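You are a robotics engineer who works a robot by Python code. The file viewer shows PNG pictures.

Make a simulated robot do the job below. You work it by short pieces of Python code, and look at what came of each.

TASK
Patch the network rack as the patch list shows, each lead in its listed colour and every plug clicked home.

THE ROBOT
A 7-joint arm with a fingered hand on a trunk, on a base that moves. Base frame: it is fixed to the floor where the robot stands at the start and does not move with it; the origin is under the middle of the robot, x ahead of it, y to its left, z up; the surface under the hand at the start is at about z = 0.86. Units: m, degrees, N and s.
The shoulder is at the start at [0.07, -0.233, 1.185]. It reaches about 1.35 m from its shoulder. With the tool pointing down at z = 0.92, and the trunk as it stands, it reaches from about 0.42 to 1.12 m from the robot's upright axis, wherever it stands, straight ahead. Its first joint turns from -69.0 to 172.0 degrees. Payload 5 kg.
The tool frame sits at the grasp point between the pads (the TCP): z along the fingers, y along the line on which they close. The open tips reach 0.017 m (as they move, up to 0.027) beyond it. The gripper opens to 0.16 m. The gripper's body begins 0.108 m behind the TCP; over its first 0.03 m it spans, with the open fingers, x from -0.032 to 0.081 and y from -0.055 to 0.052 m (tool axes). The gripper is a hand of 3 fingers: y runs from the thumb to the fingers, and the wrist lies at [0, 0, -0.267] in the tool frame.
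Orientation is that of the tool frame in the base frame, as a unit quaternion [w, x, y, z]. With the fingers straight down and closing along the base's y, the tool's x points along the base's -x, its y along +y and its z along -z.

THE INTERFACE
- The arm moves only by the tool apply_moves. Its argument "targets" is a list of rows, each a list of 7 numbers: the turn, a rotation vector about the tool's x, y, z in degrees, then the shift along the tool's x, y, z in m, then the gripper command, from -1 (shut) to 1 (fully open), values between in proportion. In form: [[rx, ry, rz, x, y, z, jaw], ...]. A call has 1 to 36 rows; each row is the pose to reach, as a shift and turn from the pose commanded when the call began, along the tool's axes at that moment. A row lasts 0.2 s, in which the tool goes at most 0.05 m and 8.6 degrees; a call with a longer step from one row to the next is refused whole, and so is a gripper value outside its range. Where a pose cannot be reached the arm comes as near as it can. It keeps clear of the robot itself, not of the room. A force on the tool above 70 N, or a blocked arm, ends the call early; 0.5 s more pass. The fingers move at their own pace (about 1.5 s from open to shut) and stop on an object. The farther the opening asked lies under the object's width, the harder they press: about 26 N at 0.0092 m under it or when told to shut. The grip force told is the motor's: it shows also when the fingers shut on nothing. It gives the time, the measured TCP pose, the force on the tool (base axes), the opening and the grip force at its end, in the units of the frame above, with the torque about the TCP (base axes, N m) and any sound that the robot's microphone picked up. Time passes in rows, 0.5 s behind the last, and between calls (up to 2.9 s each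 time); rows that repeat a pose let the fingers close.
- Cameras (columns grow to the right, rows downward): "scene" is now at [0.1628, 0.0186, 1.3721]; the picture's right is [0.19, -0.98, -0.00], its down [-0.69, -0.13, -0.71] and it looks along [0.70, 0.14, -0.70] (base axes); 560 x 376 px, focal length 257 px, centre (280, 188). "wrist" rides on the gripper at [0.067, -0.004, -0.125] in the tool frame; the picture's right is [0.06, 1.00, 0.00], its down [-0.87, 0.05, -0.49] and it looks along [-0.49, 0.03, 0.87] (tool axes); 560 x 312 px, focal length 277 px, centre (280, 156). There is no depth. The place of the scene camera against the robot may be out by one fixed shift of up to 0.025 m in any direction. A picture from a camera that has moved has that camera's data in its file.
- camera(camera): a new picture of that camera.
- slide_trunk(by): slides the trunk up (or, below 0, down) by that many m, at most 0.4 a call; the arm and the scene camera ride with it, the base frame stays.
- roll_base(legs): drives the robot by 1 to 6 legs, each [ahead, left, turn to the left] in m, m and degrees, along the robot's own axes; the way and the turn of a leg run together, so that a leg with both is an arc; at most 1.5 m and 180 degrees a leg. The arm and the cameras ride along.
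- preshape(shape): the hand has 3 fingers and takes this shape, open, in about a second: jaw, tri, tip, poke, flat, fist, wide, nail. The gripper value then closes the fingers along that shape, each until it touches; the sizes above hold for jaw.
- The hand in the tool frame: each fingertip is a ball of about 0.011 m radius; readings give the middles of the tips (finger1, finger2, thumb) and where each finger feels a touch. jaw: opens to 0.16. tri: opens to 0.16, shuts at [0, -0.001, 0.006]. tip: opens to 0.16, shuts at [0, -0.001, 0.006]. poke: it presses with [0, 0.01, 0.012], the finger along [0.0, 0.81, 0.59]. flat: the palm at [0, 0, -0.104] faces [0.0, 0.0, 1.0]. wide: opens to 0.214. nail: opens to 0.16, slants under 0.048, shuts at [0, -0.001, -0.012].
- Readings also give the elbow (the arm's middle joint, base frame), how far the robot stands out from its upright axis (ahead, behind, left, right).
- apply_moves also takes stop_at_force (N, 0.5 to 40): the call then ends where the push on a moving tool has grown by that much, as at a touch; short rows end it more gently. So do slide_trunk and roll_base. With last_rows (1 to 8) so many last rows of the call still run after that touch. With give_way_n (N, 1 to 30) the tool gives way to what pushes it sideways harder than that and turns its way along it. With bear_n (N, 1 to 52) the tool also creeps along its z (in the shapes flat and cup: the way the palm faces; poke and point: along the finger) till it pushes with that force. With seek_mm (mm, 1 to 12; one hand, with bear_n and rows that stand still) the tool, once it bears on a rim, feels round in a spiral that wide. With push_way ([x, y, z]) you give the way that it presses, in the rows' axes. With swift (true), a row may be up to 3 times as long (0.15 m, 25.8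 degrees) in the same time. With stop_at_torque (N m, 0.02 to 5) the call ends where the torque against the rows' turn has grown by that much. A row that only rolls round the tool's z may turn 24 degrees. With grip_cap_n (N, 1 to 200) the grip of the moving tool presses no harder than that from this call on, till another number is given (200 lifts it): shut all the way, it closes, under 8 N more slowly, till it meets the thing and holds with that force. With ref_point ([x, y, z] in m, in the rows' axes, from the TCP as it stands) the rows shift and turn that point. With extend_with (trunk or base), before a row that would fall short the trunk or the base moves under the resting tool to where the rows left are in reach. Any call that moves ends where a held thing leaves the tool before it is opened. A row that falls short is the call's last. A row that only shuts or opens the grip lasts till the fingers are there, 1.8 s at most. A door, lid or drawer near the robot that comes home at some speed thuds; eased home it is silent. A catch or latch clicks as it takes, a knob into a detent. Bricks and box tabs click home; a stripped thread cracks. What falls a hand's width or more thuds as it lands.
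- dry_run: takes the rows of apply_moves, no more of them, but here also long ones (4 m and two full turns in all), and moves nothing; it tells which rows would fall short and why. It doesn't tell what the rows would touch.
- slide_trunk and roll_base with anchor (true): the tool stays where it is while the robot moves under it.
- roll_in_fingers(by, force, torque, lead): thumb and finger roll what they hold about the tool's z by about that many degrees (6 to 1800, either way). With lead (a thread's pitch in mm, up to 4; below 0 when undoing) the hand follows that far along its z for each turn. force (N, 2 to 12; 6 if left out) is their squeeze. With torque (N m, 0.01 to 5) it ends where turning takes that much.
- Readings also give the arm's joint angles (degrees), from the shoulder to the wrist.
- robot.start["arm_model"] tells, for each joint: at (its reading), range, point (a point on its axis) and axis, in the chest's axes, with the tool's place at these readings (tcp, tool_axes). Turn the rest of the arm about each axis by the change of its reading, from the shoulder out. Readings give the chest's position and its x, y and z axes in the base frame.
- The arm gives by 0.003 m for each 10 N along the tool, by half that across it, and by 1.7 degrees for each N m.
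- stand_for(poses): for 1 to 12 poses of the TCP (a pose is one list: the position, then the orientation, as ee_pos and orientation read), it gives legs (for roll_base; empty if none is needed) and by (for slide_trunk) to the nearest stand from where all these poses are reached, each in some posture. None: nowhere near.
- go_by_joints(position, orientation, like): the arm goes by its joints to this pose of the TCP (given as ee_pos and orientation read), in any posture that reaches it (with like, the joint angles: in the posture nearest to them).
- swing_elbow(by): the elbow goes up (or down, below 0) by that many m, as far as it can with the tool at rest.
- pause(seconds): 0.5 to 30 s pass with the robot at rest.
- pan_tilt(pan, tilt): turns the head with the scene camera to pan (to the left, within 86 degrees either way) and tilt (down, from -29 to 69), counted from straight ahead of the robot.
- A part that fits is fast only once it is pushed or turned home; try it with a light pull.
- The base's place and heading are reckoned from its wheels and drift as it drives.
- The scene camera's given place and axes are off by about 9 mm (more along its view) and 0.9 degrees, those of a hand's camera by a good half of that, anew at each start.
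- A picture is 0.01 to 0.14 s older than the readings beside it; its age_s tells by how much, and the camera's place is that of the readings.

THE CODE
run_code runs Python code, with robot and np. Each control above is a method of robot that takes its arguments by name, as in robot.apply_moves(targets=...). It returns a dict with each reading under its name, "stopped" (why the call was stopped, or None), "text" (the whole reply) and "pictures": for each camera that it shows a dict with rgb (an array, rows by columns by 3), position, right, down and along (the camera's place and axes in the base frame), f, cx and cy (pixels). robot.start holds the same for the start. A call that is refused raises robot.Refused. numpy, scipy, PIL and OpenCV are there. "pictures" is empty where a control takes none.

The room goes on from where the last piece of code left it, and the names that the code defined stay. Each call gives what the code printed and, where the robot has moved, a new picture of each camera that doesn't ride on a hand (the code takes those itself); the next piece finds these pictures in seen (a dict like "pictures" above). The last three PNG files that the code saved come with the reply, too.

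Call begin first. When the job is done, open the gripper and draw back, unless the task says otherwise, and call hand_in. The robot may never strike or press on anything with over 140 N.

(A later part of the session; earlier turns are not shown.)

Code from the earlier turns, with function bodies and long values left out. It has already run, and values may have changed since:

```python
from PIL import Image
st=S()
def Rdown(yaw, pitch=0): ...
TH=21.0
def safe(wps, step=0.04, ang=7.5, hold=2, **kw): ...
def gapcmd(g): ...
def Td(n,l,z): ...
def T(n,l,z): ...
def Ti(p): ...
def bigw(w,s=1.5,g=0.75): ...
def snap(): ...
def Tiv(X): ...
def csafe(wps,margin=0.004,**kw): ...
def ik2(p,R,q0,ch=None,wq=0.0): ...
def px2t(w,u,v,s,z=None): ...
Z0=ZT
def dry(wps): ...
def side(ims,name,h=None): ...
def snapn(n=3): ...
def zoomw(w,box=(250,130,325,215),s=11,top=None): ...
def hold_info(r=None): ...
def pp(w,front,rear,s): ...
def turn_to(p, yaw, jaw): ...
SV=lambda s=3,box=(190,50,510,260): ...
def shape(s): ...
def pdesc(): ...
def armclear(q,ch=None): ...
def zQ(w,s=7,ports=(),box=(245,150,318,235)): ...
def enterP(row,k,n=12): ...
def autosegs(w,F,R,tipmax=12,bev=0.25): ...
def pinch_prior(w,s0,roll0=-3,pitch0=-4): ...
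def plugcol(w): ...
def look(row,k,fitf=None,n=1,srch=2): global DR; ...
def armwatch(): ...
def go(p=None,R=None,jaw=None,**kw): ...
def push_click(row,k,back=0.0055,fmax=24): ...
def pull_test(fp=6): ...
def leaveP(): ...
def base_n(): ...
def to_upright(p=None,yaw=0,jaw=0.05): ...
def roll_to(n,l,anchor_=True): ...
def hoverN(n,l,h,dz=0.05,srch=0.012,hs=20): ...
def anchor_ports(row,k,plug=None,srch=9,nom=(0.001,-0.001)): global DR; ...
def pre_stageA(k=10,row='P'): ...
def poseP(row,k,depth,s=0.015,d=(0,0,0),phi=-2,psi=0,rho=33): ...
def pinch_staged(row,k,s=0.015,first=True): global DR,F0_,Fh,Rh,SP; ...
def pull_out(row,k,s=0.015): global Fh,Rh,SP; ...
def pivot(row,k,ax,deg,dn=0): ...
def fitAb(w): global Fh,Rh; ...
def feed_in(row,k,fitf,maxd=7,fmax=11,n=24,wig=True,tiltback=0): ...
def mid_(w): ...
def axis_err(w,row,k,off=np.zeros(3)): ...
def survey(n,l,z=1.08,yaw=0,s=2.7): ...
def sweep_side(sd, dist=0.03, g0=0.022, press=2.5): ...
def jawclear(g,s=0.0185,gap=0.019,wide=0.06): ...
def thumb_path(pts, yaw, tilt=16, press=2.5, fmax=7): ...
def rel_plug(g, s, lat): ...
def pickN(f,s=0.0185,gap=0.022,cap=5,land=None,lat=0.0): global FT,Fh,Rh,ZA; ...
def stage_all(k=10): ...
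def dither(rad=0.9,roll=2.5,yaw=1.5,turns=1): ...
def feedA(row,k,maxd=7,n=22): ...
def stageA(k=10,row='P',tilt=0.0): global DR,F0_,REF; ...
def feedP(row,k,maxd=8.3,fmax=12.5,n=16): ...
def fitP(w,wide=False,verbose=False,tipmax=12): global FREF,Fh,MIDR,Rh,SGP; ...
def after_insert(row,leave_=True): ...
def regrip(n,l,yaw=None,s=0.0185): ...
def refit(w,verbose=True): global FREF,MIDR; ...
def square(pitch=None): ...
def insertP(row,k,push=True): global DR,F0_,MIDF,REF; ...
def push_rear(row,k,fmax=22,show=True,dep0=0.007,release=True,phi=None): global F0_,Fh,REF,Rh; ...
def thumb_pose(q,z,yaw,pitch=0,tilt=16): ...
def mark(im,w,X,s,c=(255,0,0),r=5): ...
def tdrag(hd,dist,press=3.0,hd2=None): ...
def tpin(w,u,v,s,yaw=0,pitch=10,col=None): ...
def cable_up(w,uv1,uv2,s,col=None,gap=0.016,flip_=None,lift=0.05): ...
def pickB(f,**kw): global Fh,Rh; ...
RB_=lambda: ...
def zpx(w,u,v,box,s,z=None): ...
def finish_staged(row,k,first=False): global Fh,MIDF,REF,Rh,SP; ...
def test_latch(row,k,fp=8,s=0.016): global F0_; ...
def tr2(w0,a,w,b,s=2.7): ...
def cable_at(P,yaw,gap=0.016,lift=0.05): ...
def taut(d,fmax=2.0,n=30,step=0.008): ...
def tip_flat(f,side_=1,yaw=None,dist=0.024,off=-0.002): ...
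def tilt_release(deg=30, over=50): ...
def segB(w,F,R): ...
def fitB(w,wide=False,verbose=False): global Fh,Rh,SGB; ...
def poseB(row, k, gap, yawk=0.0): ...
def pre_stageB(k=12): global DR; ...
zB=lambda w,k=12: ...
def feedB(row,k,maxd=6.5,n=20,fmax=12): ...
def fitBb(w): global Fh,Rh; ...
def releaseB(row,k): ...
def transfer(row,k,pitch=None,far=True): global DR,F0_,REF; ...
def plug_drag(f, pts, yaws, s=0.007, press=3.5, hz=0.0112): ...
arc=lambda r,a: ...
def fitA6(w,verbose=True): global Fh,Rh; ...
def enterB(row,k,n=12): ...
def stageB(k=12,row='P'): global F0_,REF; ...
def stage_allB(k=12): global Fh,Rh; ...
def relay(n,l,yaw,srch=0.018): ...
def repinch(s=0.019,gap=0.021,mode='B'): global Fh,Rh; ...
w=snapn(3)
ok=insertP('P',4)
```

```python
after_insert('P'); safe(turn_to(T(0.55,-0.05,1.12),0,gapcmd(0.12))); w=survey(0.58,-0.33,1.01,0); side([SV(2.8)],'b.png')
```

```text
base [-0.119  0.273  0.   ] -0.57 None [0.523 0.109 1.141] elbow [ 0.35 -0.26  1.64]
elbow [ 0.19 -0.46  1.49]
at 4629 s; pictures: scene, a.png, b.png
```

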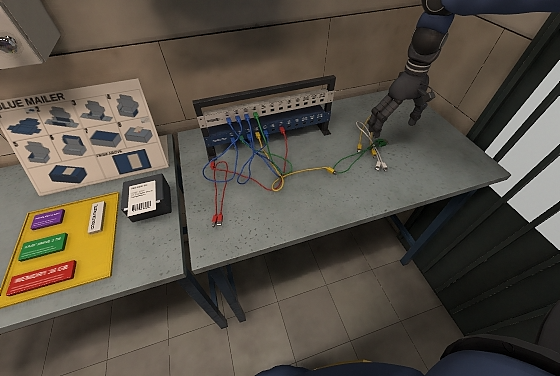

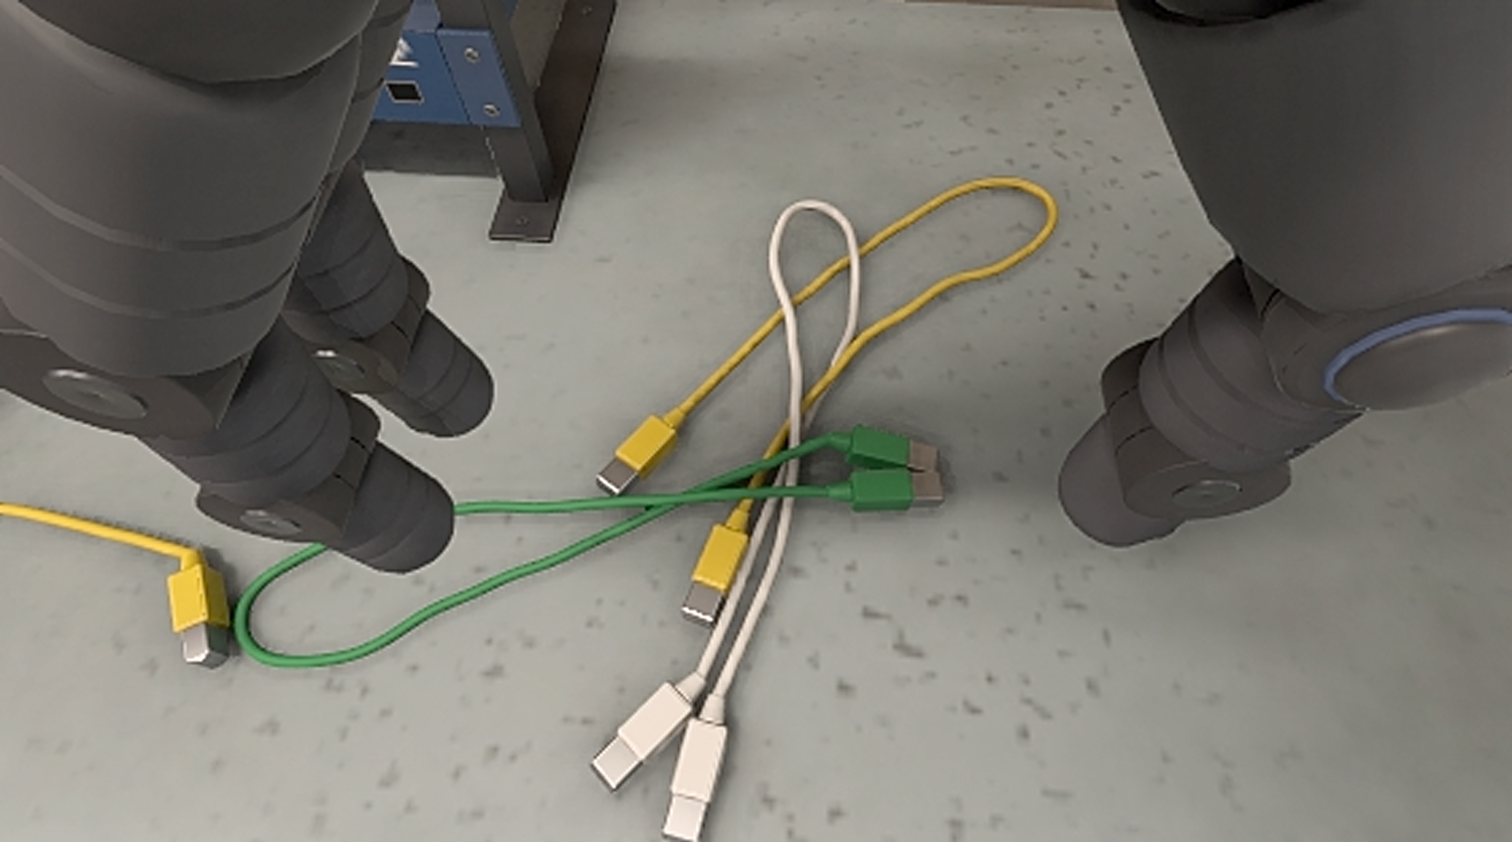

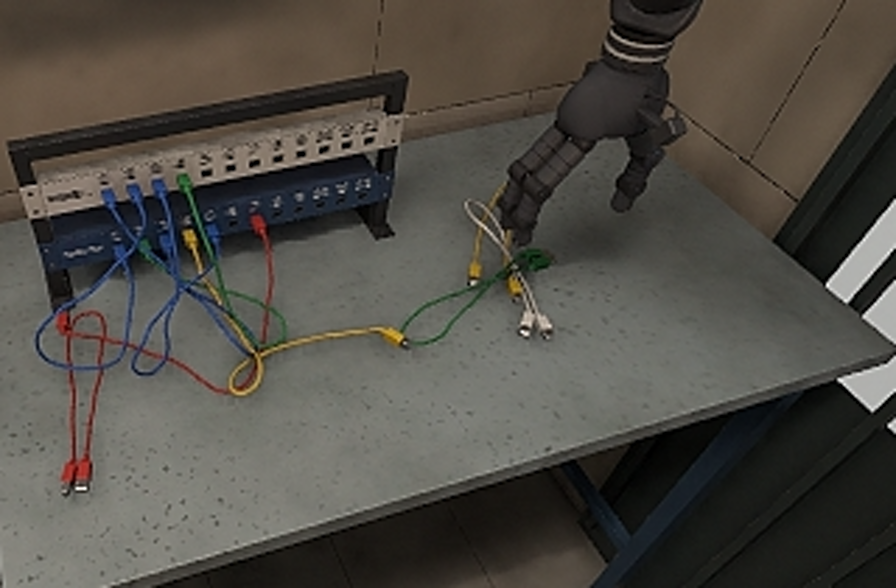

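```python
gA=pp(w,(912,487),(852,490),2.7); gB=pp(w,(910,451),(850,441),2.7); print(gA,gB)
for l_ in(-0.40,-0.45,-0.50):
    q,e,pts=ik2(T(0.62,l_,0.862),Rdown(TH-95),np.array([96,50,-120,90,-62,5,120.])); print(l_,q.round(),round(e,4),Tiv(np.array(pts))[3].round(2))
print(dry(turn_to(T(0.62,-0.48,0.865),-95,0))[:300])
```

```text
(np.float64(0.6434), np.float64(-0.3894), np.float64(-83.3)) (np.float64(0.6595), np.float64(-0.3893), np.float64(-97.3))
-0.4 [  92.   63. -114.   80.  -69.    4.  112.] 0.0 [ 0.23 -0.46  1.37]
-0.45 [  92.   64. -114.   75.  -69.    6.  106.] 0.0 [ 0.22 -0.46  1.37]
-0.5 [  91.   64. -114.   69.  -69.    8.  100.] 0.0 [ 0.22 -0.46  1.37]
every row is in reach
fingertips at the last pose, as now bent (base frame): [[0.784, -0.242, 0.859], [0.791, -0.272, 0.859], [0.651, -0.296, 0.861]]
at 4629 s; pictures: scene
```

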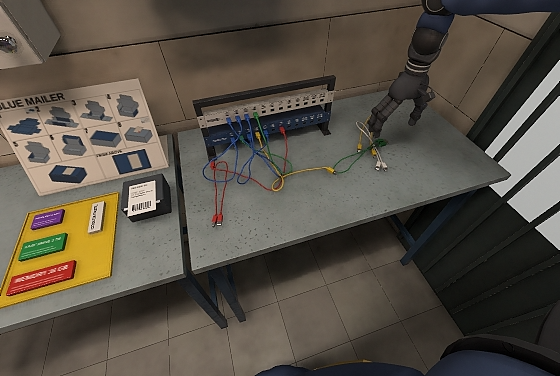

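```python
w=cable_at((0.6515,-0.385),-106,gap=0.042,lift=0.015)
```

```text
z 0.8582
gap 0.0416 F 0.1 [ 31.2  30.8 -32.5] [[16.0, 25.0, -1.0], [-15.0, 25.0, -1.0], None]
gap 0.0215 F 4.1 [ 20.3  19.3 -24.7] [[13.0, 13.0, -11.0], [-6.0, 16.0, -8.0], [5.0, -15.0, -11.0]]
STOPPED: stopped in row 3: the held thing left the tool; the commanded pose is now the measured one
gap 0.0213 F 4.2 [ 20.3  19.3 -24.7] [[11.0, 13.0, -12.0], [-7.0, 15.0, -8.0], [5.0, -15.0, -10.0]]
at 4649 s; pictures: scene, a.png
```

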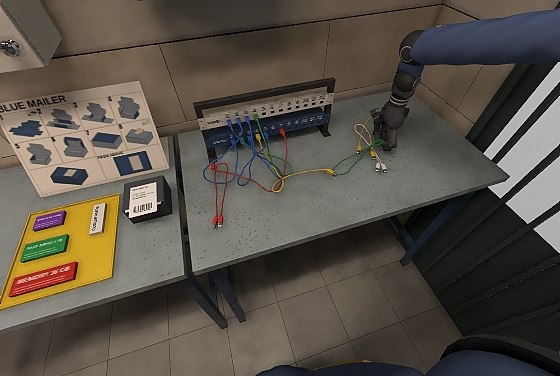

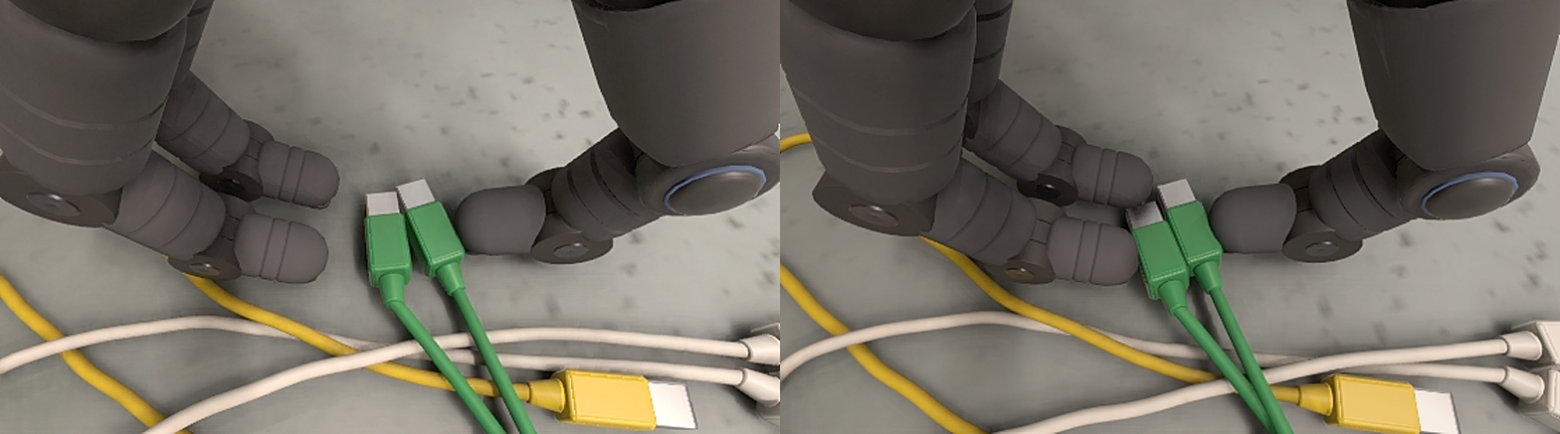

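```python
st.jaw=-1; print(Ti(st.p)); go(T(0.64,-0.475,Z0+0.008),step=0.012,hold=1); hold_info(); w1=snap(); go(T(0.64,-0.475,Z0+0.002),hold=1,stop_at_force=3); go(jaw=gapcmd(0.05),hold=5); go(st.p+[0,0,0.05],hold=1); w=survey(0.62,-0.45,0.95,-90); side([bigw(w1,1.5)],'b.png')
```

```text
[ 0.6529 -0.3829  0.8641]
gap 0.0188 F 3.6 [ 21.3  17.6 -24.8] [[11.0, 13.0, -10.0], [-8.0, 14.0, -7.0], [4.0, -13.0, -10.0]]
elbow [ 0.21 -0.46  1.44]
at 4660 s; pictures: scene, a.png, b.png
```

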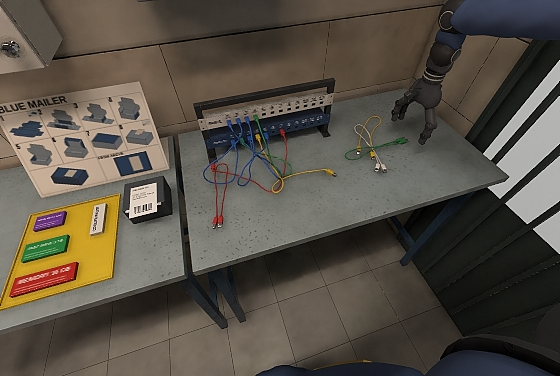

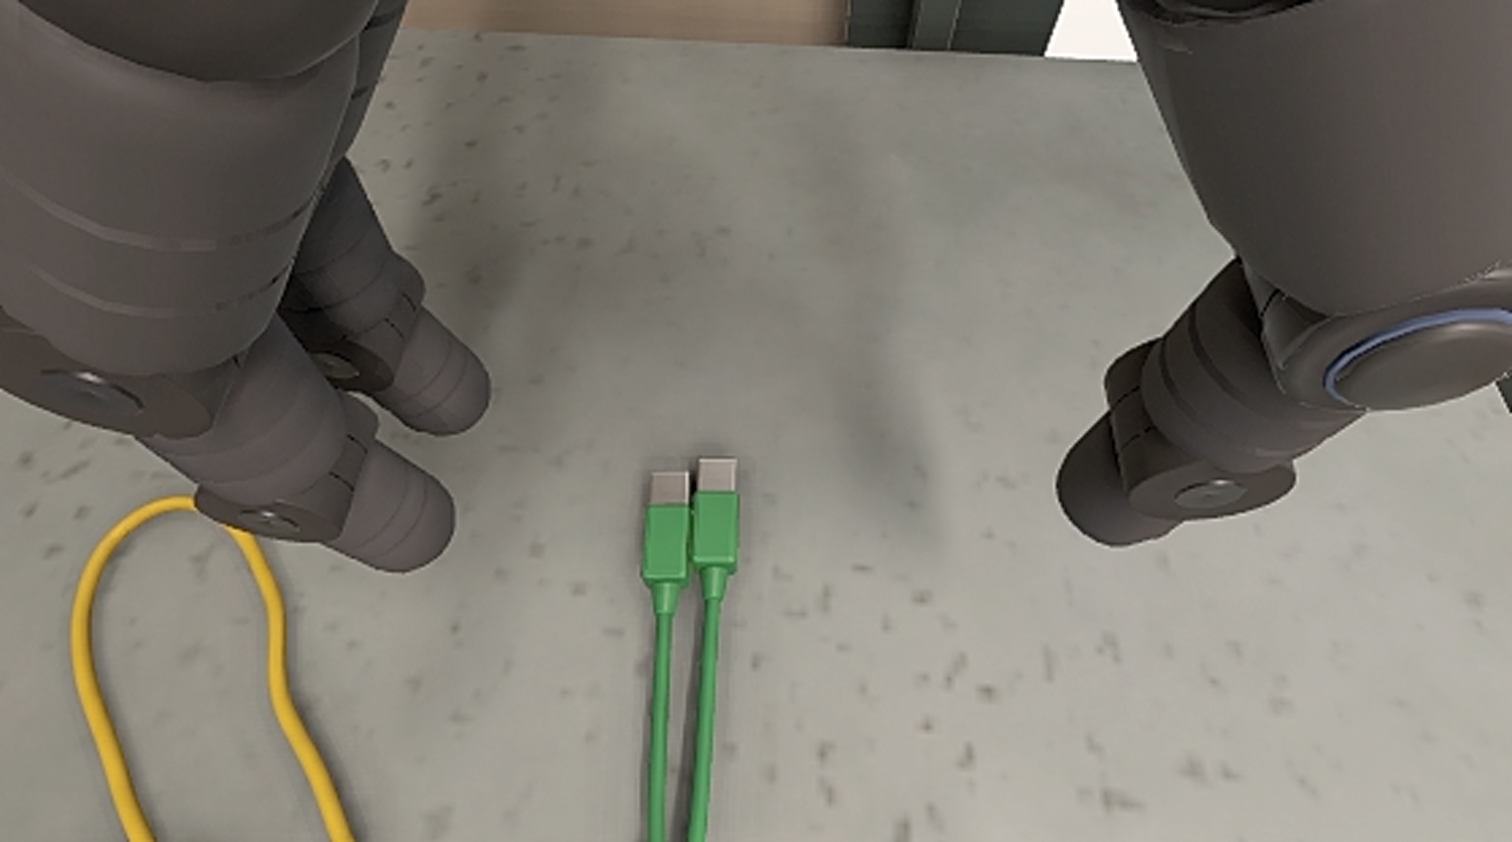

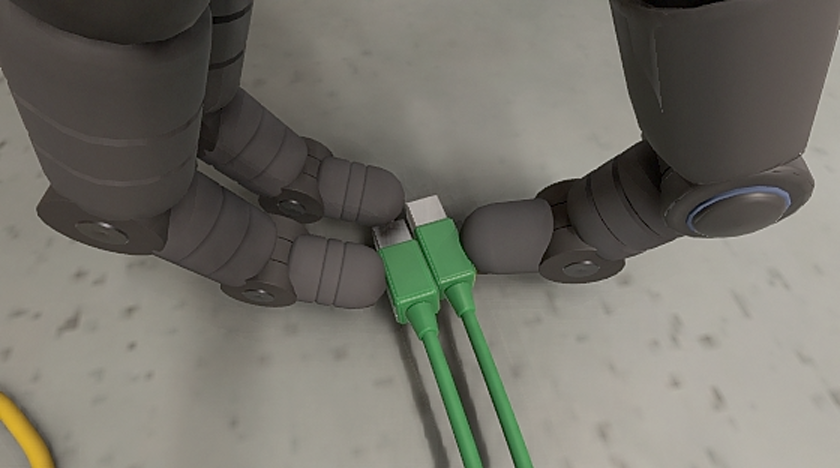

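```python
g=pp(w,(717,492),(714,565),2.7); print(g); w0=tpin(w,709,650,2.7,yaw=-90,pitch=0); w1=tdrag(-100,0.075,3); side([bigw(w0,1.4),bigw(w1,1.4)],'b.png'); go(st.p+Td(0,0,0.02),hold=0); w=survey(0.63,-0.49,0.95,-90)
```

```text
(np.float64(0.6362), np.float64(-0.4793), np.float64(-87.4))
corr [-0.   4.5  0. ] 0.88
thumb z over table 17.0 [-0.7  1.5  3.5]
None [0.2 2.  4.1] [ 0.6656 -0.5023  0.8944]
elbow [ 0.21 -0.46  1.43]
at 4676 s; pictures: scene, b.png, a.png
```

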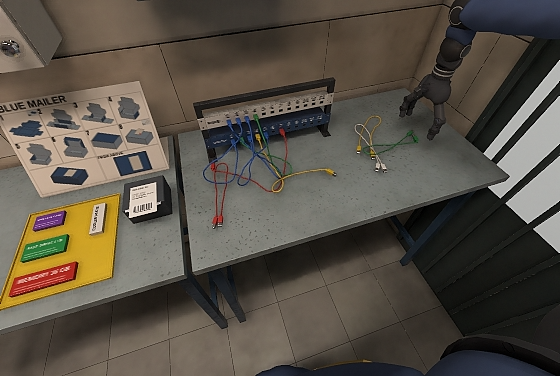

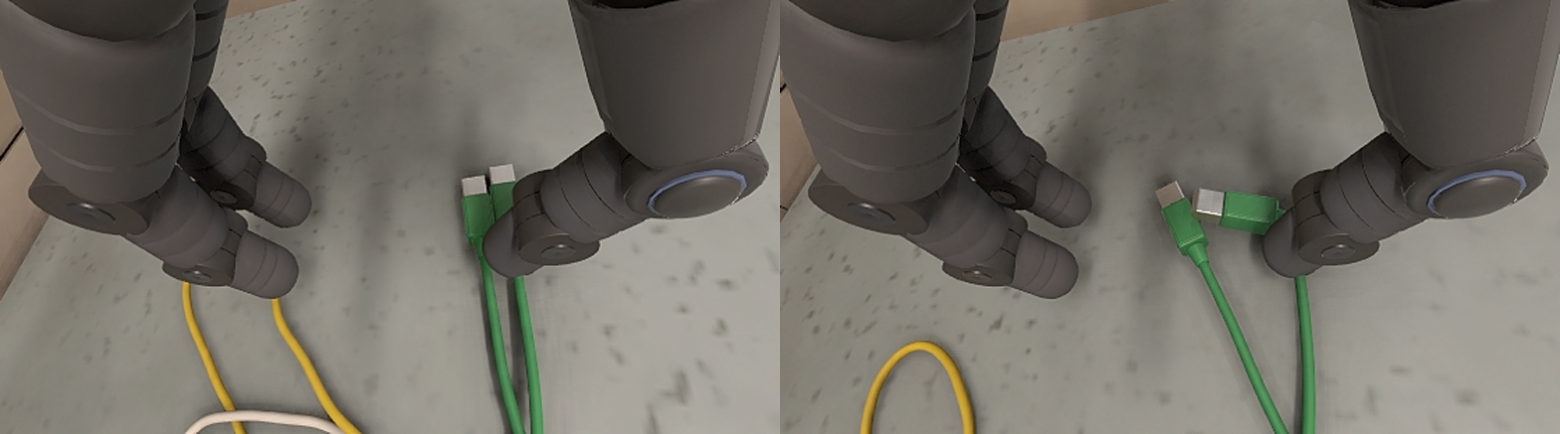

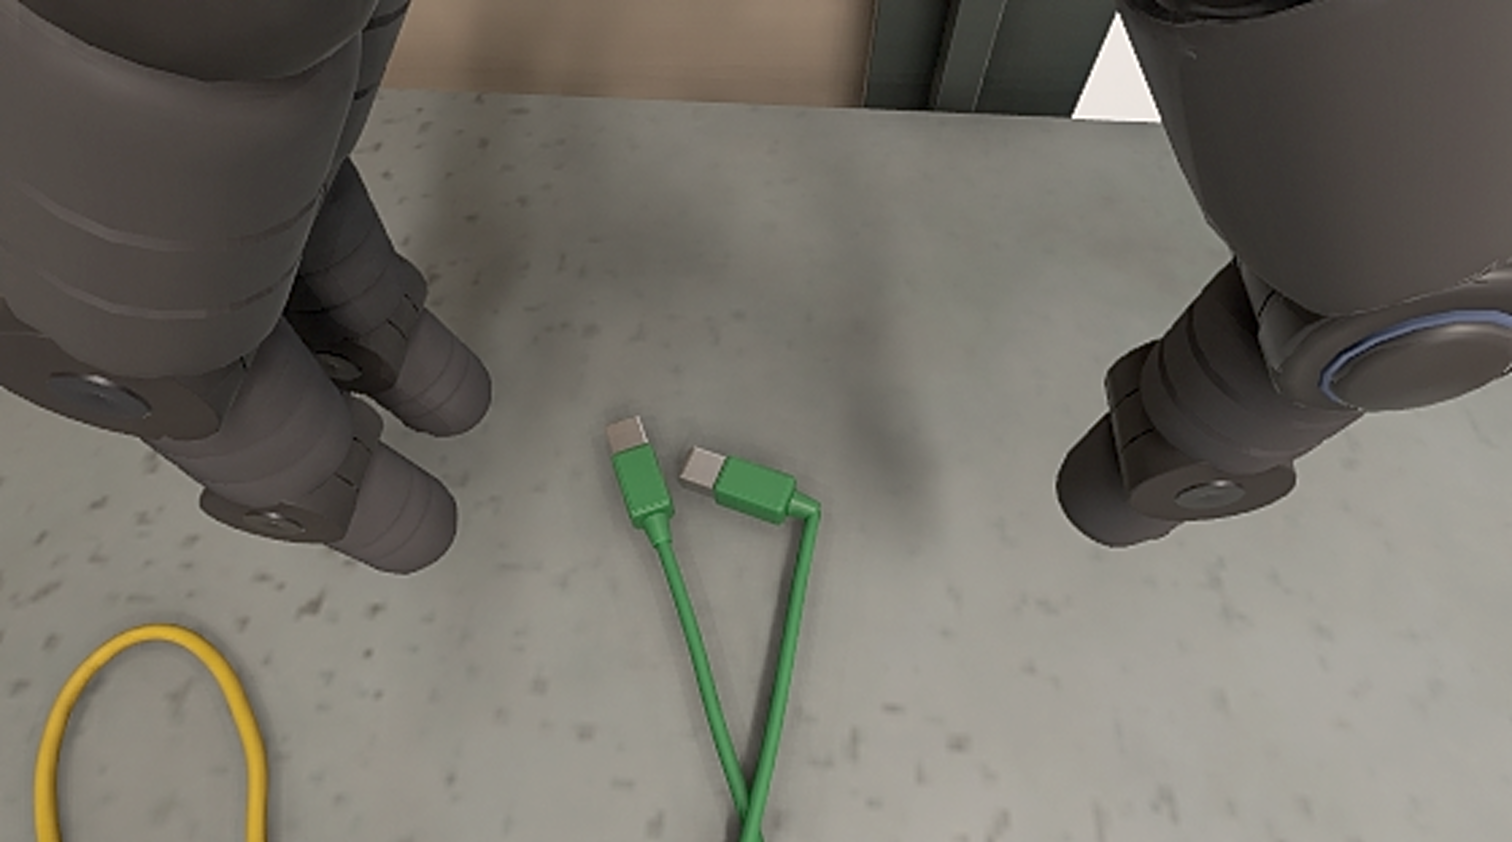

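```python
pts=[px2t(w,u,v,2.7,Z0+0.004)[:2] for u,v in((738,592),(733,535),(742,485),(775,455),(820,450),(870,470),(900,500))]; print(np.round(pts,3)); w1=thumb_path(pts,-90,fmax=8); w=survey(0.62,-0.49,0.95,-90)
```

```text
[[ 0.637 -0.488]
 [ 0.639 -0.506]
 [ 0.638 -0.523]
 [ 0.628 -0.534]
 [ 0.613 -0.537]
 [ 0.597 -0.53 ]
 [ 0.588 -0.52 ]]
thumb down, 0.0 mm over the table [0.5 0.1 2.9]
elbow [ 0.2  -0.47  1.41]
at 4694 s; pictures: scene, a.png
```

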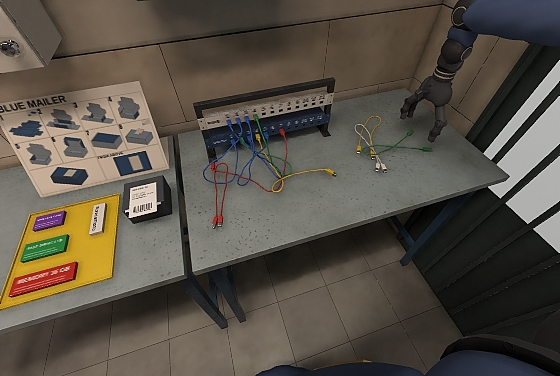

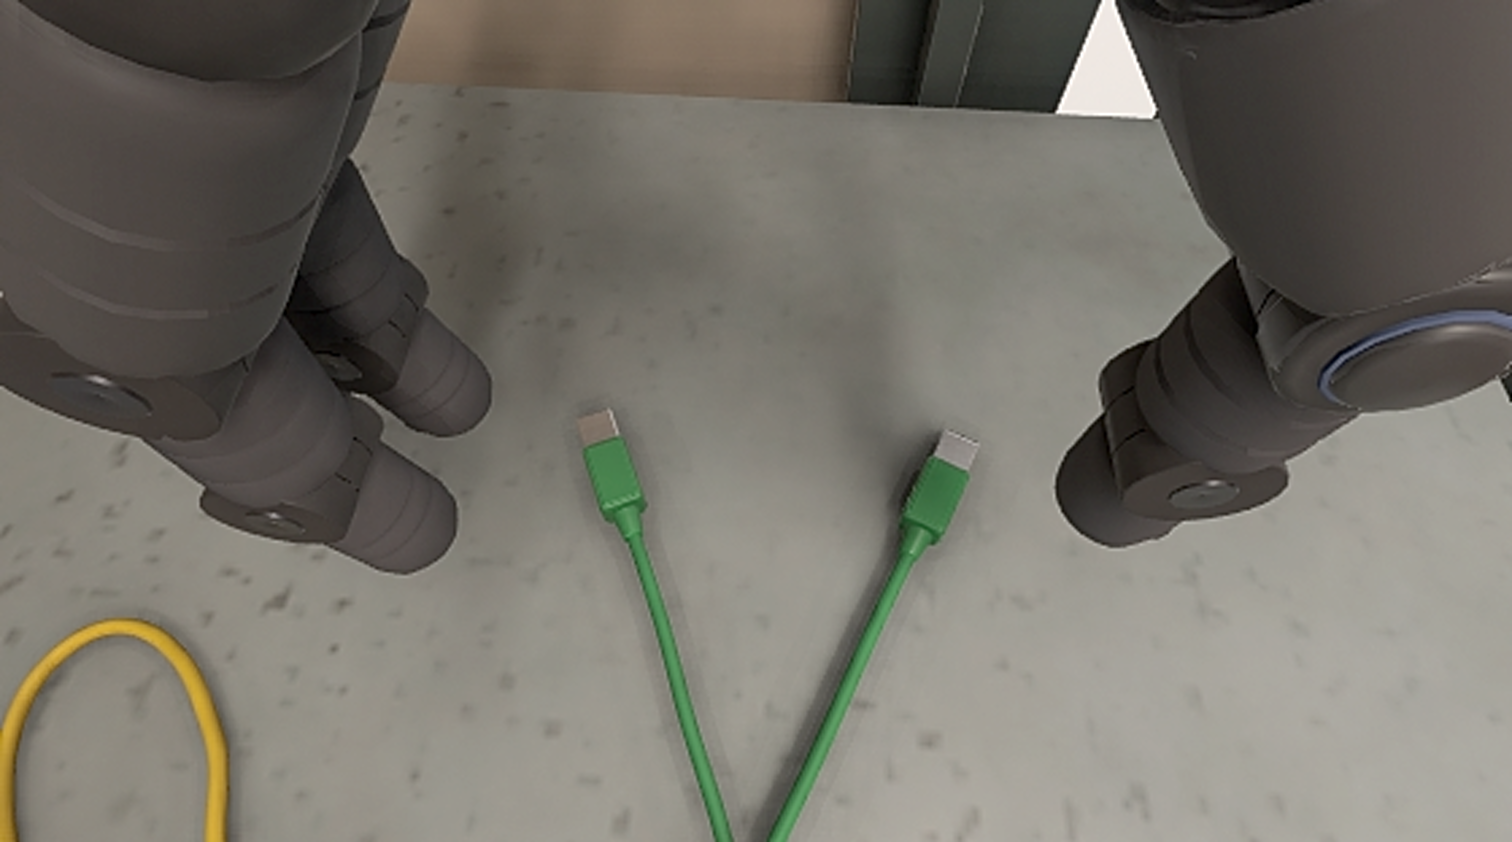

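```python
g=pp(w,(948,465),(925,523),2.7); print(g); shape('nail'); w,f=hoverN(*g); w=pickN((*f[:4],0),s=0.019)
```

```text
(np.float64(0.5635), np.float64(-0.5324), np.float64(-112.4))
flat (0.5646, -0.5314, -115.1, 973.3, 0) side (0.564, -0.5301, -117.5, 877.0, 90)
corr [1. 1. 0.] (0.565, -0.5302, -115.4, 1083.6, 0)
down z 0.8592 [-0.5 -0.4  3.1] gap 0.022 F 0.1 [ 21.9  21.3 -22.9] [[15.0, 19.0, -1.0], None, [-0.0, -23.0, -2.0]]
gap 0.0074 F 5.1 [  8.9  15.6 -18.1] [[13.0, 4.0, -6.0], [-17.0, 8.0, -11.0], [1.0, -10.0, -11.0]]
gap 0.0069 F 5.5 [  8.2  15.6 -18.1] [[12.0, 2.0, -9.0], [-16.0, 7.0, -12.0], [1.0, -8.0, -13.0]]
top fit 8.29 [-20.4   0.5  -6.4] [ 4.1 -1.1 -0.7]
at 4711 s; pictures: scene, a.png
```

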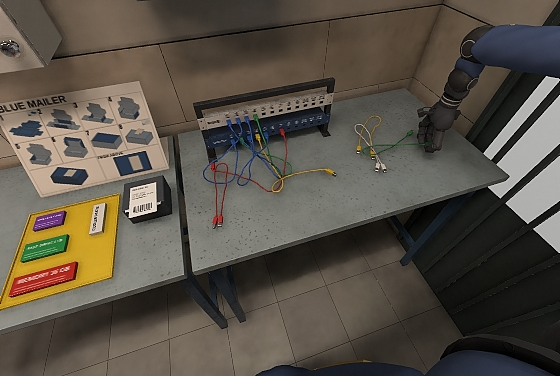

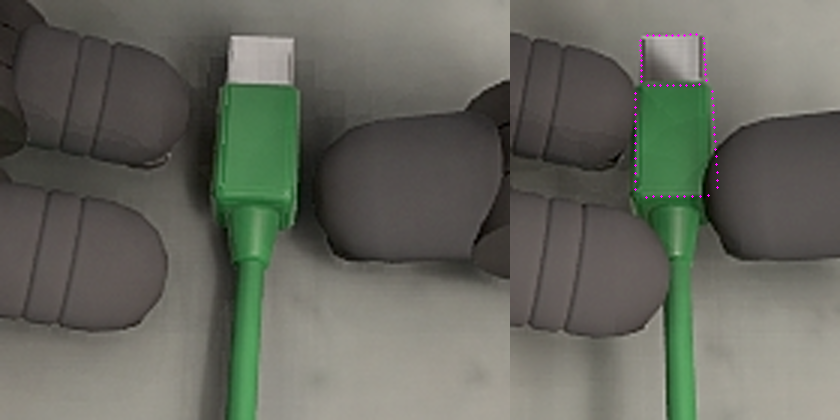

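```python
go(jaw=-1,hold=2,grip_cap_n=10); csafe([(T(0.58,-0.51,0.96),Rdown(TH-100),-1),(T(0.68,-0.44,1.02),Rdown(TH-40),-1),(T(0.68,-0.28,1.03),Rdown(TH),-1)],step=0.025); w=stage_all(10)
```

```text
anchor [2.  0.7 2. ] [ 1.3 86. ]
top fit 9.37 [-20.6   0.3  -6.3] [ 1.8 -0.6 -0.9]
approach [12.3, -2.0, -0.2] [3.1, 1.5, 2.1] [3.1, 0.3, -0.1] [2.5, 0.2, -0.3] [-0.5  0.  -1. ]
-0.9(0.4,-0.4)F[-0.3, -0.6, -0.2] 0.3(0.3,-0.8)F[-0.4, -0.1, 0.2] 1.6(0.6,-0.8)F[-1.3, 0.1, -0.2] 3.0(0.2,-1.2)F[-4.2, -0.6, 0.1] 2.6(0.8,-0.9)F[-6.1, -0.0, 1.4] d 2.9(1.0,-0.7)F[-8.4, 0.9, -0.1] d 4.8(1.6,-0.7)F[-4.4, 1.5, -0.1] 5.1(1.5,-0.8)F[-7.7, 1.5, 1.3] 6.2(1.2,-1.0)F[-8.8, 0.4, 1.0] 7.1(1.1,-1.1)F[-12.4, 0.6, 1.2] deep
gap 0.0049 F 15.4 [  8.1  14.6 -17.2] [[13.0, 1.0, -9.0], [-16.0, 7.0, -12.0], [1.0, -8.0, -13.0]]
rack [ 3.2 -0.8  3.4] [ 1.3 42.1] plug 10.4 [-1.8 -0.  -0.   3.   2.7 -1.3]
rack [ 4.1 -1.2  2.4] [ 1.3 33.6] plug 8.8 [ 0.2 -0.1  0.3  2.6  3.6 -1.5]
corr [ 2.6 -0.8  0.4] depth 3.9
rack [ 3.9 -1.4  1.6] [ 1.2 35.9] plug 8.7 [ 0.2 -0.2  0.2  2.5  2.9 -2. ]
corr [ 0.9 -0.3 -0.9] depth 4.1
gap 0.0036 F 10.3 [ 11.1   2.8 -14.8] [[11.0, 3.0, 6.0], None, [5.0, -6.0, 5.0]]
[np.float64(2.8), np.float64(-0.3), np.float64(0.1), np.float64(-0.2), np.float64(-0.1)] gap 0.0008 F 21.9 [ 11.1  -3.3 -13.4] [[12.0, 5.0, 5.0], None, [3.0, -7.0, 4.0]]
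pinch fit 0.65 [15.  -0.7  0.2] [ 4.8 -5.3 -5.8]
at 4781 s; pictures: scene, a.png, b.png
```

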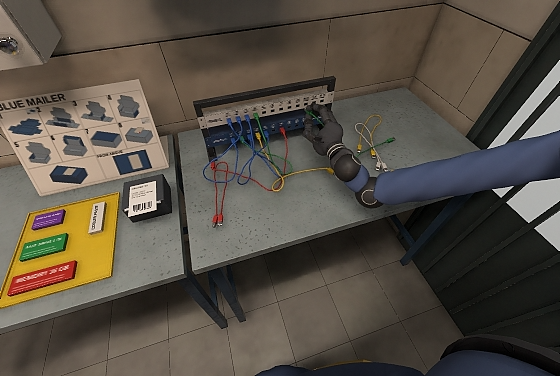

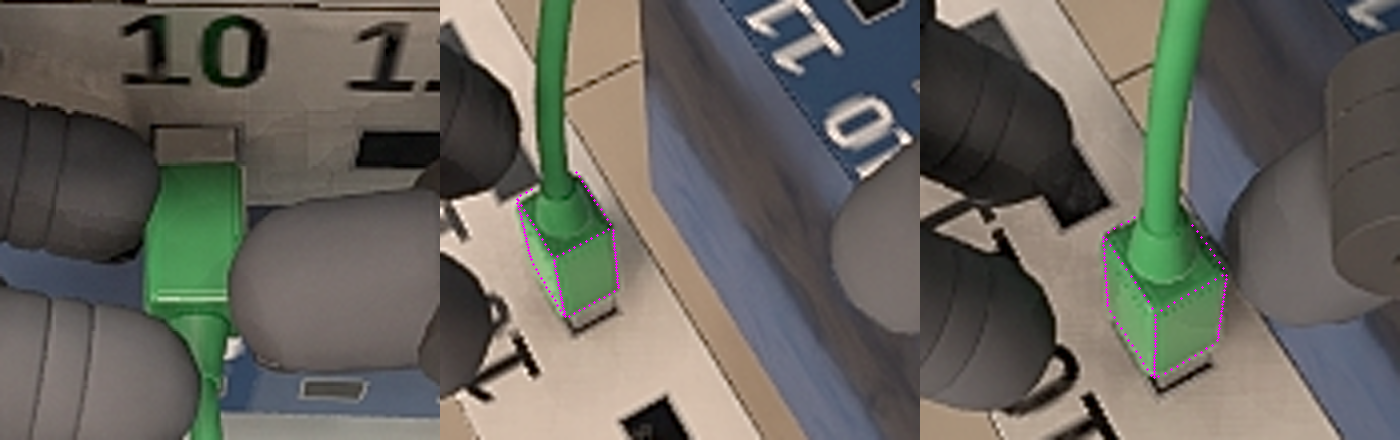

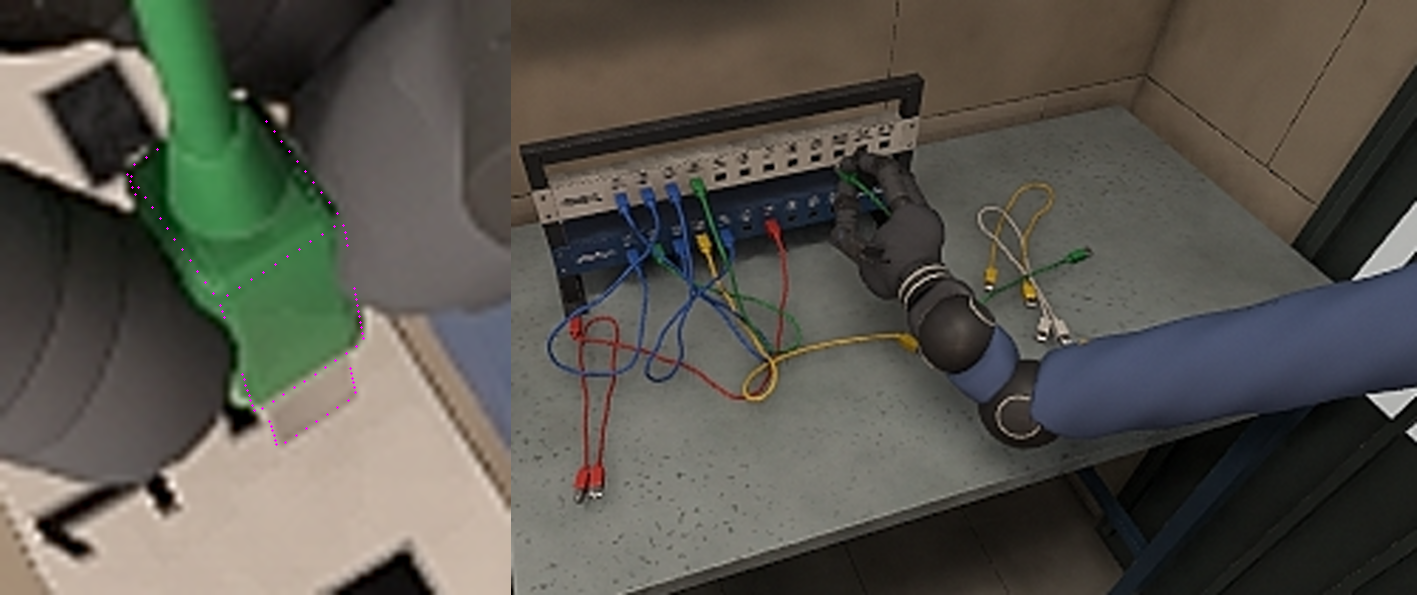

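```python
w=transfer('S',12); print(st.r['joint angles'],armclear(st.r['joint angles']))
```

```text
elbow [ 0.3  -0.4   1.32] [84.4, 52.6, -144.4, 114.7, 83.8, -42.9, 86.0] arm clear 0.052
base [-0.372  0.264  0.   ] -1.07 None [ 0.695 -0.105  1.028] elbow [ 0.12 -0.33  1.34]
elbow [ 0.14 -0.3   1.37] [92.5, 37.8, -146.3, 85.2, 51.3, -48.3, 128.9] arm clear 0.098
gap 0.0004 F 22.0 [ 10.4  -3.3 -13.3] [[10.0, 4.0, 7.0], None, [3.0, -7.0, 5.0]]
anchor [-1.5 -2.2  2.4] [ 1.3 55.8]
pinch fit 0.69 [15.1 -0.1  0.1] [ 6.5 -3.2 -4.8]
elbow [ 0.14 -0.32  1.36] [90.6, 39.0, -145.8, 80.6, 47.0, -49.2, 137.0] arm clear 0.092
elbow [ 0.15 -0.29  1.31] [85.0, 35.5, -146.1, 75.2, 46.6, -50.9, 139.4] arm clear 0.032
arm clear 0.031 [85.4, 35.2, -147.1, 75.4, 46.5, -51.4, 140.2]
gap 0.0003 F 22.1 [ 11.7  -3.3 -13.4] [[12.0, 5.0, 6.0], None, [3.0, -6.0, 4.0]]
[85.4, 35.2, -147.1, 75.4, 46.5, -51.4, 140.2] 0.031450743521571775
at 4804 s; pictures: scene, a.png
```

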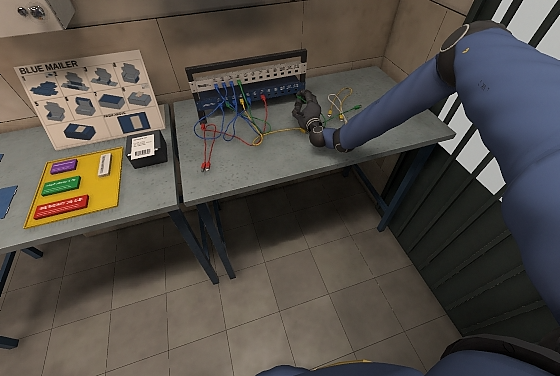

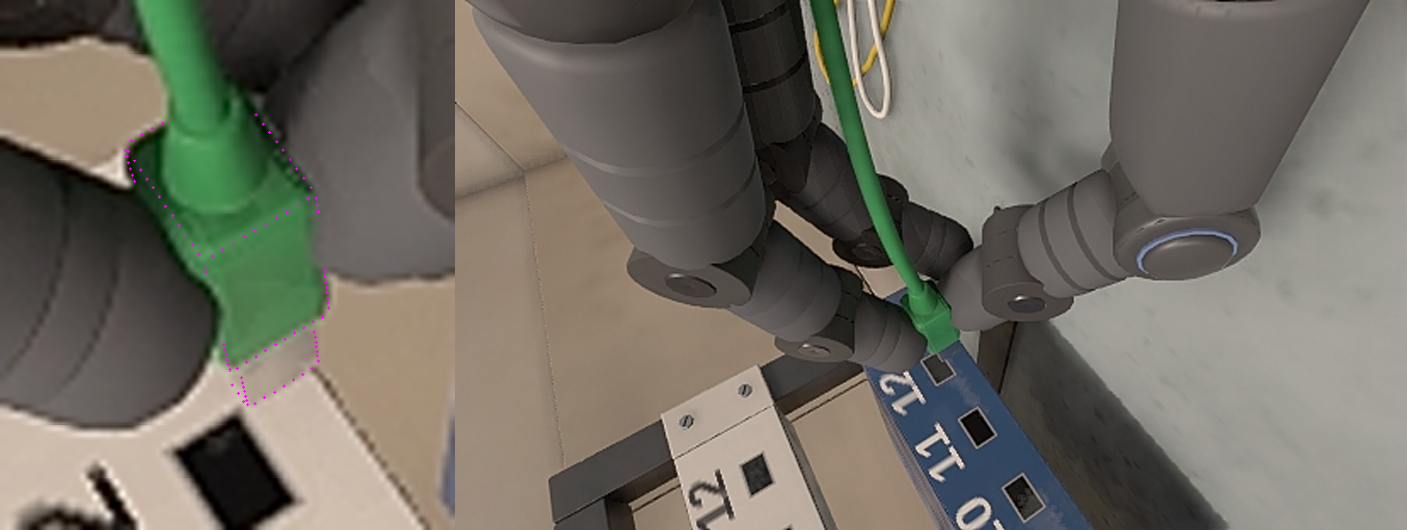

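```python
ok=insertP('S',12); print(ok)
```

```text
pinch fit 0.59 [15.3 -0.6 -0.1] [ 5.7 -7.8 -4. ]
approach 40.5(5.9,6.2) 13.9(3.1,0.7) 8.2(0.8,-0.0) [-0.1 -8.5  1. ]
pinch fit 0.66 [15.3  0.3  0.1] [ 7.8 -9.2 -3.3]
approach 8.8(-0.9,0.1) 4.4(0.3,-0.7) 2.7(0.5,0.6) 3.0(-0.0,-0.4) [ 2.  -9.7  1.6]
enter -2.0(-0.7,0.6)F[0.1, 0.2, 0.1] -0.2(-0.8,-0.6)F[0.2, -0.2, -0.1] 0.5(-0.8,-0.7)F[-0.9, 0.6, 0.6] 1.6(-0.1,-0.0)F[-1.7, 1.3, 2.1]
[elbow up: 0.028] [elbow up: 0.025] [elbow up: 0.024] 0.4(1.6,-4.0)F[-3.2, 0.7, 1.0] 0.9(1.4,-4.6)F[-5.1, -0.0, 0.5] 1.6(1.3,-4.5)F[-6.3, 0.2, 1.7] d 5.0(0.2,-3.7)F[-4.7, -0.8, 0.4] 5.3(0.1,-3.3)F[-7.6, -2.1, 1.0] 4.4(0.5,-2.4)F[-9.8, -0.3, 3.2] 4.1(0.7,-1.2)F[-9.2, -0.4, 3.9] d 5.6(0.2,-0.9)F[-9.0, 0.1, 2.1] 5.5(0.4,-0.9)F[-9.0, 1.0, 2.1] 5.8(0.3,-0.9)F[-10.9, -0.3, 2.2] 8.1(0.0,-0.6)F[-12.5, 0.5, 2.5] force
gap 0.001 F 22.5 [ 12.   -3.3 -12.4] [[11.0, 7.0, 7.0], None, [2.0, -5.0, 2.0]]
rack [ 1.6 -0.9  1.1] [ 1.1 29. ] plug 9.5 [-0.6 -0.2  0.  -5.2  3.2  0.1]
gap 0.0004 F 4.8 [12.6  5.7 -8.8] [[11.0, 6.0, 12.0], None, [4.0, -0.0, 5.0]]
36.1(0.4,0.0)[-4, 0, 1] 35.4(0.4,0.2)[-8, 0, 2] 34.2(0.2,0.1)[-11, 0, 2] 33.0(1.0,0.3)[-11, 0, 3]['heard: snap'] 31.5(0.2,0.7)[-13, 0, 1] 31.7(-0.9,0.3)[-12, 1, 2] 31.6(-0.8,0.4)[-15, 1, 2] 30.9(-0.4,0.2)[-17, 2, 2] 30.2(-0.7,0.1)[-21, 2, 1] snapped True
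gap 0.0008 F 4.8 [10.9  5.7 -9.9] [[12.0, 6.0, 11.0], None, [5.0, -2.0, 7.0]]
True
at 4857 s; pictures: scene, b.png, a.png
```

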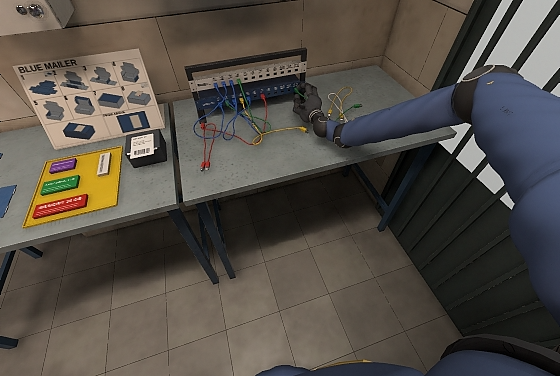

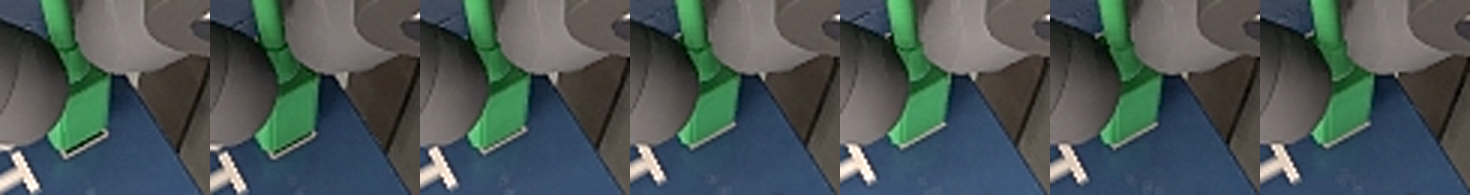

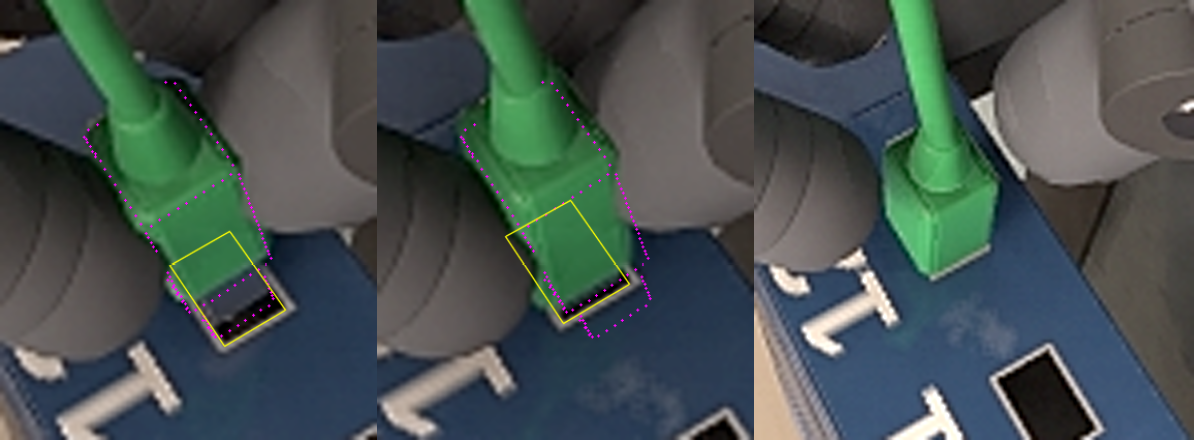

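```python
after_insert('S'); w=survey(0.58,-0.33,1.01,0); side([SV(2.8)],'b.png')
```

```text
base [-0.111  0.267  0.   ] -1.37 None [ 0.528 -0.143  1.139] elbow [ 0.21 -0.42  1.58]
elbow [ 0.19 -0.47  1.49]
at 4884 s; pictures: scene, a.png, b.png
```

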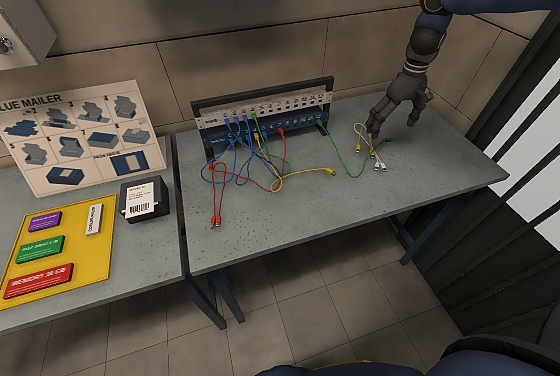

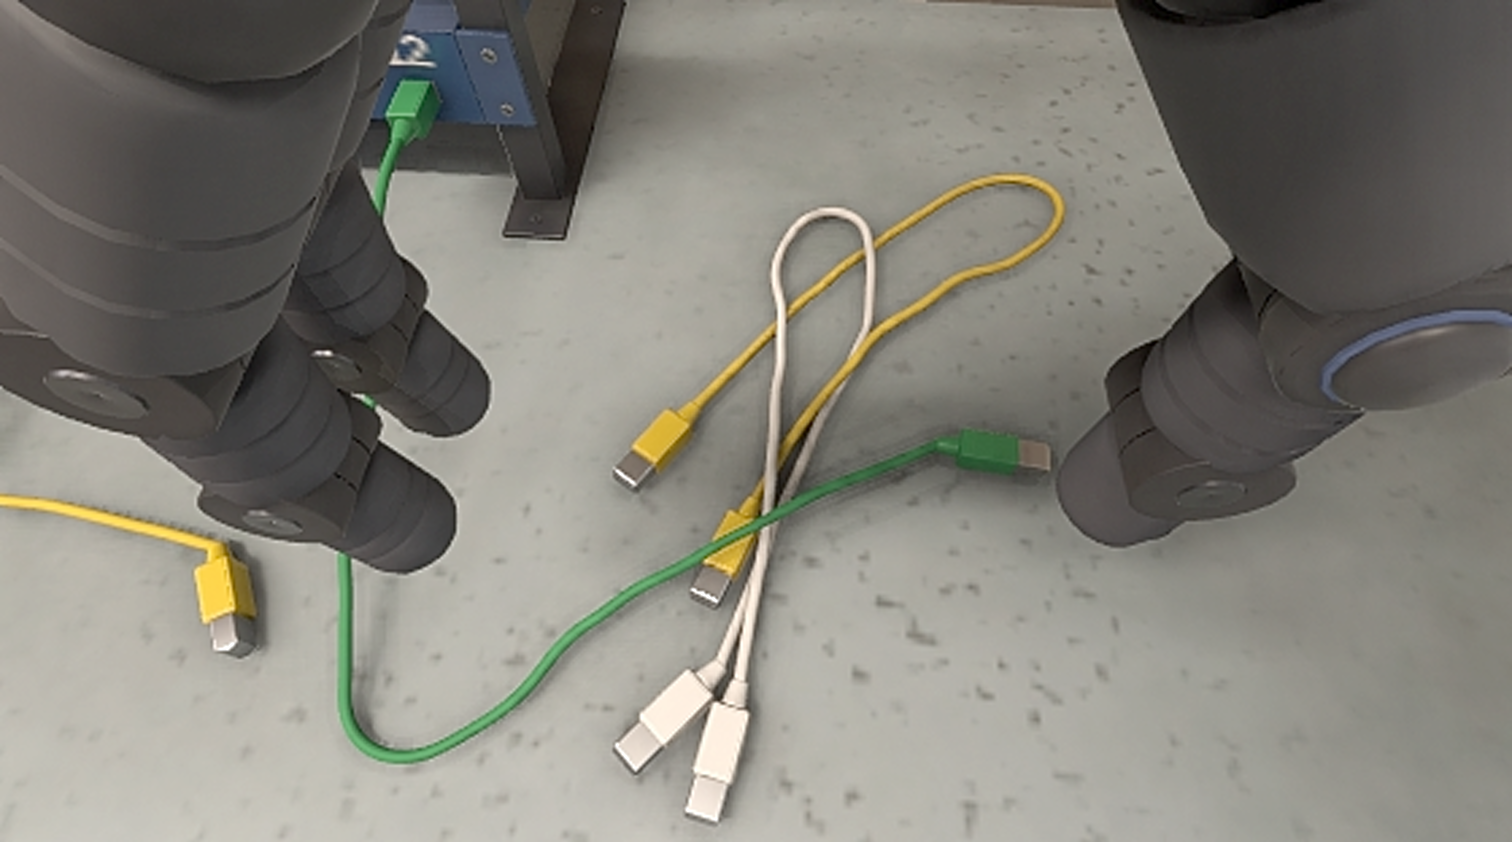

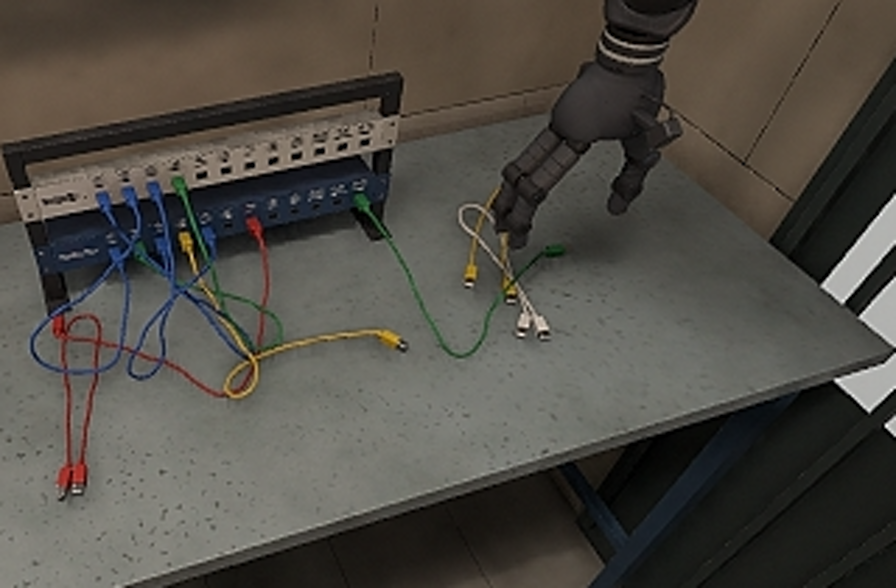

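```python
WS=w; g=pp(w,(1018,453),(960,447),2.7); print(g); w,f=hoverN(*g); w=pickN((*f[:4],0),s=0.0185)
```

```text
(np.float64(0.6561), np.float64(-0.431), np.float64(-93.7))
flat (0.6567, -0.4303, -95.8, 965.1, 0) side (0.656, -0.4293, -97.6, 866.1, 90)
corr [ 0.5 -0.   0. ] (0.6567, -0.4305, -96.4, 1131.8, 0)
down z 0.8583 [ 0.1 -1.3  4.6] gap 0.0216 F 0.1 [ 20.9  20.3 -23.4] [[15.0, 18.0, -2.0], [-15.0, 20.0, -2.0], [0.0, -22.0, -2.0]]
gap 0.0082 F 5.3 [ 13.4  13.7 -16.8] [[14.0, 7.0, -8.0], [-14.0, 8.0, -9.0], [-1.0, -8.0, -12.0]]
gap 0.0077 F 4.9 [ 13.4  13.6 -16.8] [[14.0, 6.0, -10.0], [-14.0, 5.0, -12.0], [-2.0, -7.0, -13.0]]
top fit 9.19 [-17.7  -2.2  -6.5] [-8.  -1.2 -0.7]
at 4905 s; pictures: scene, a.png
```

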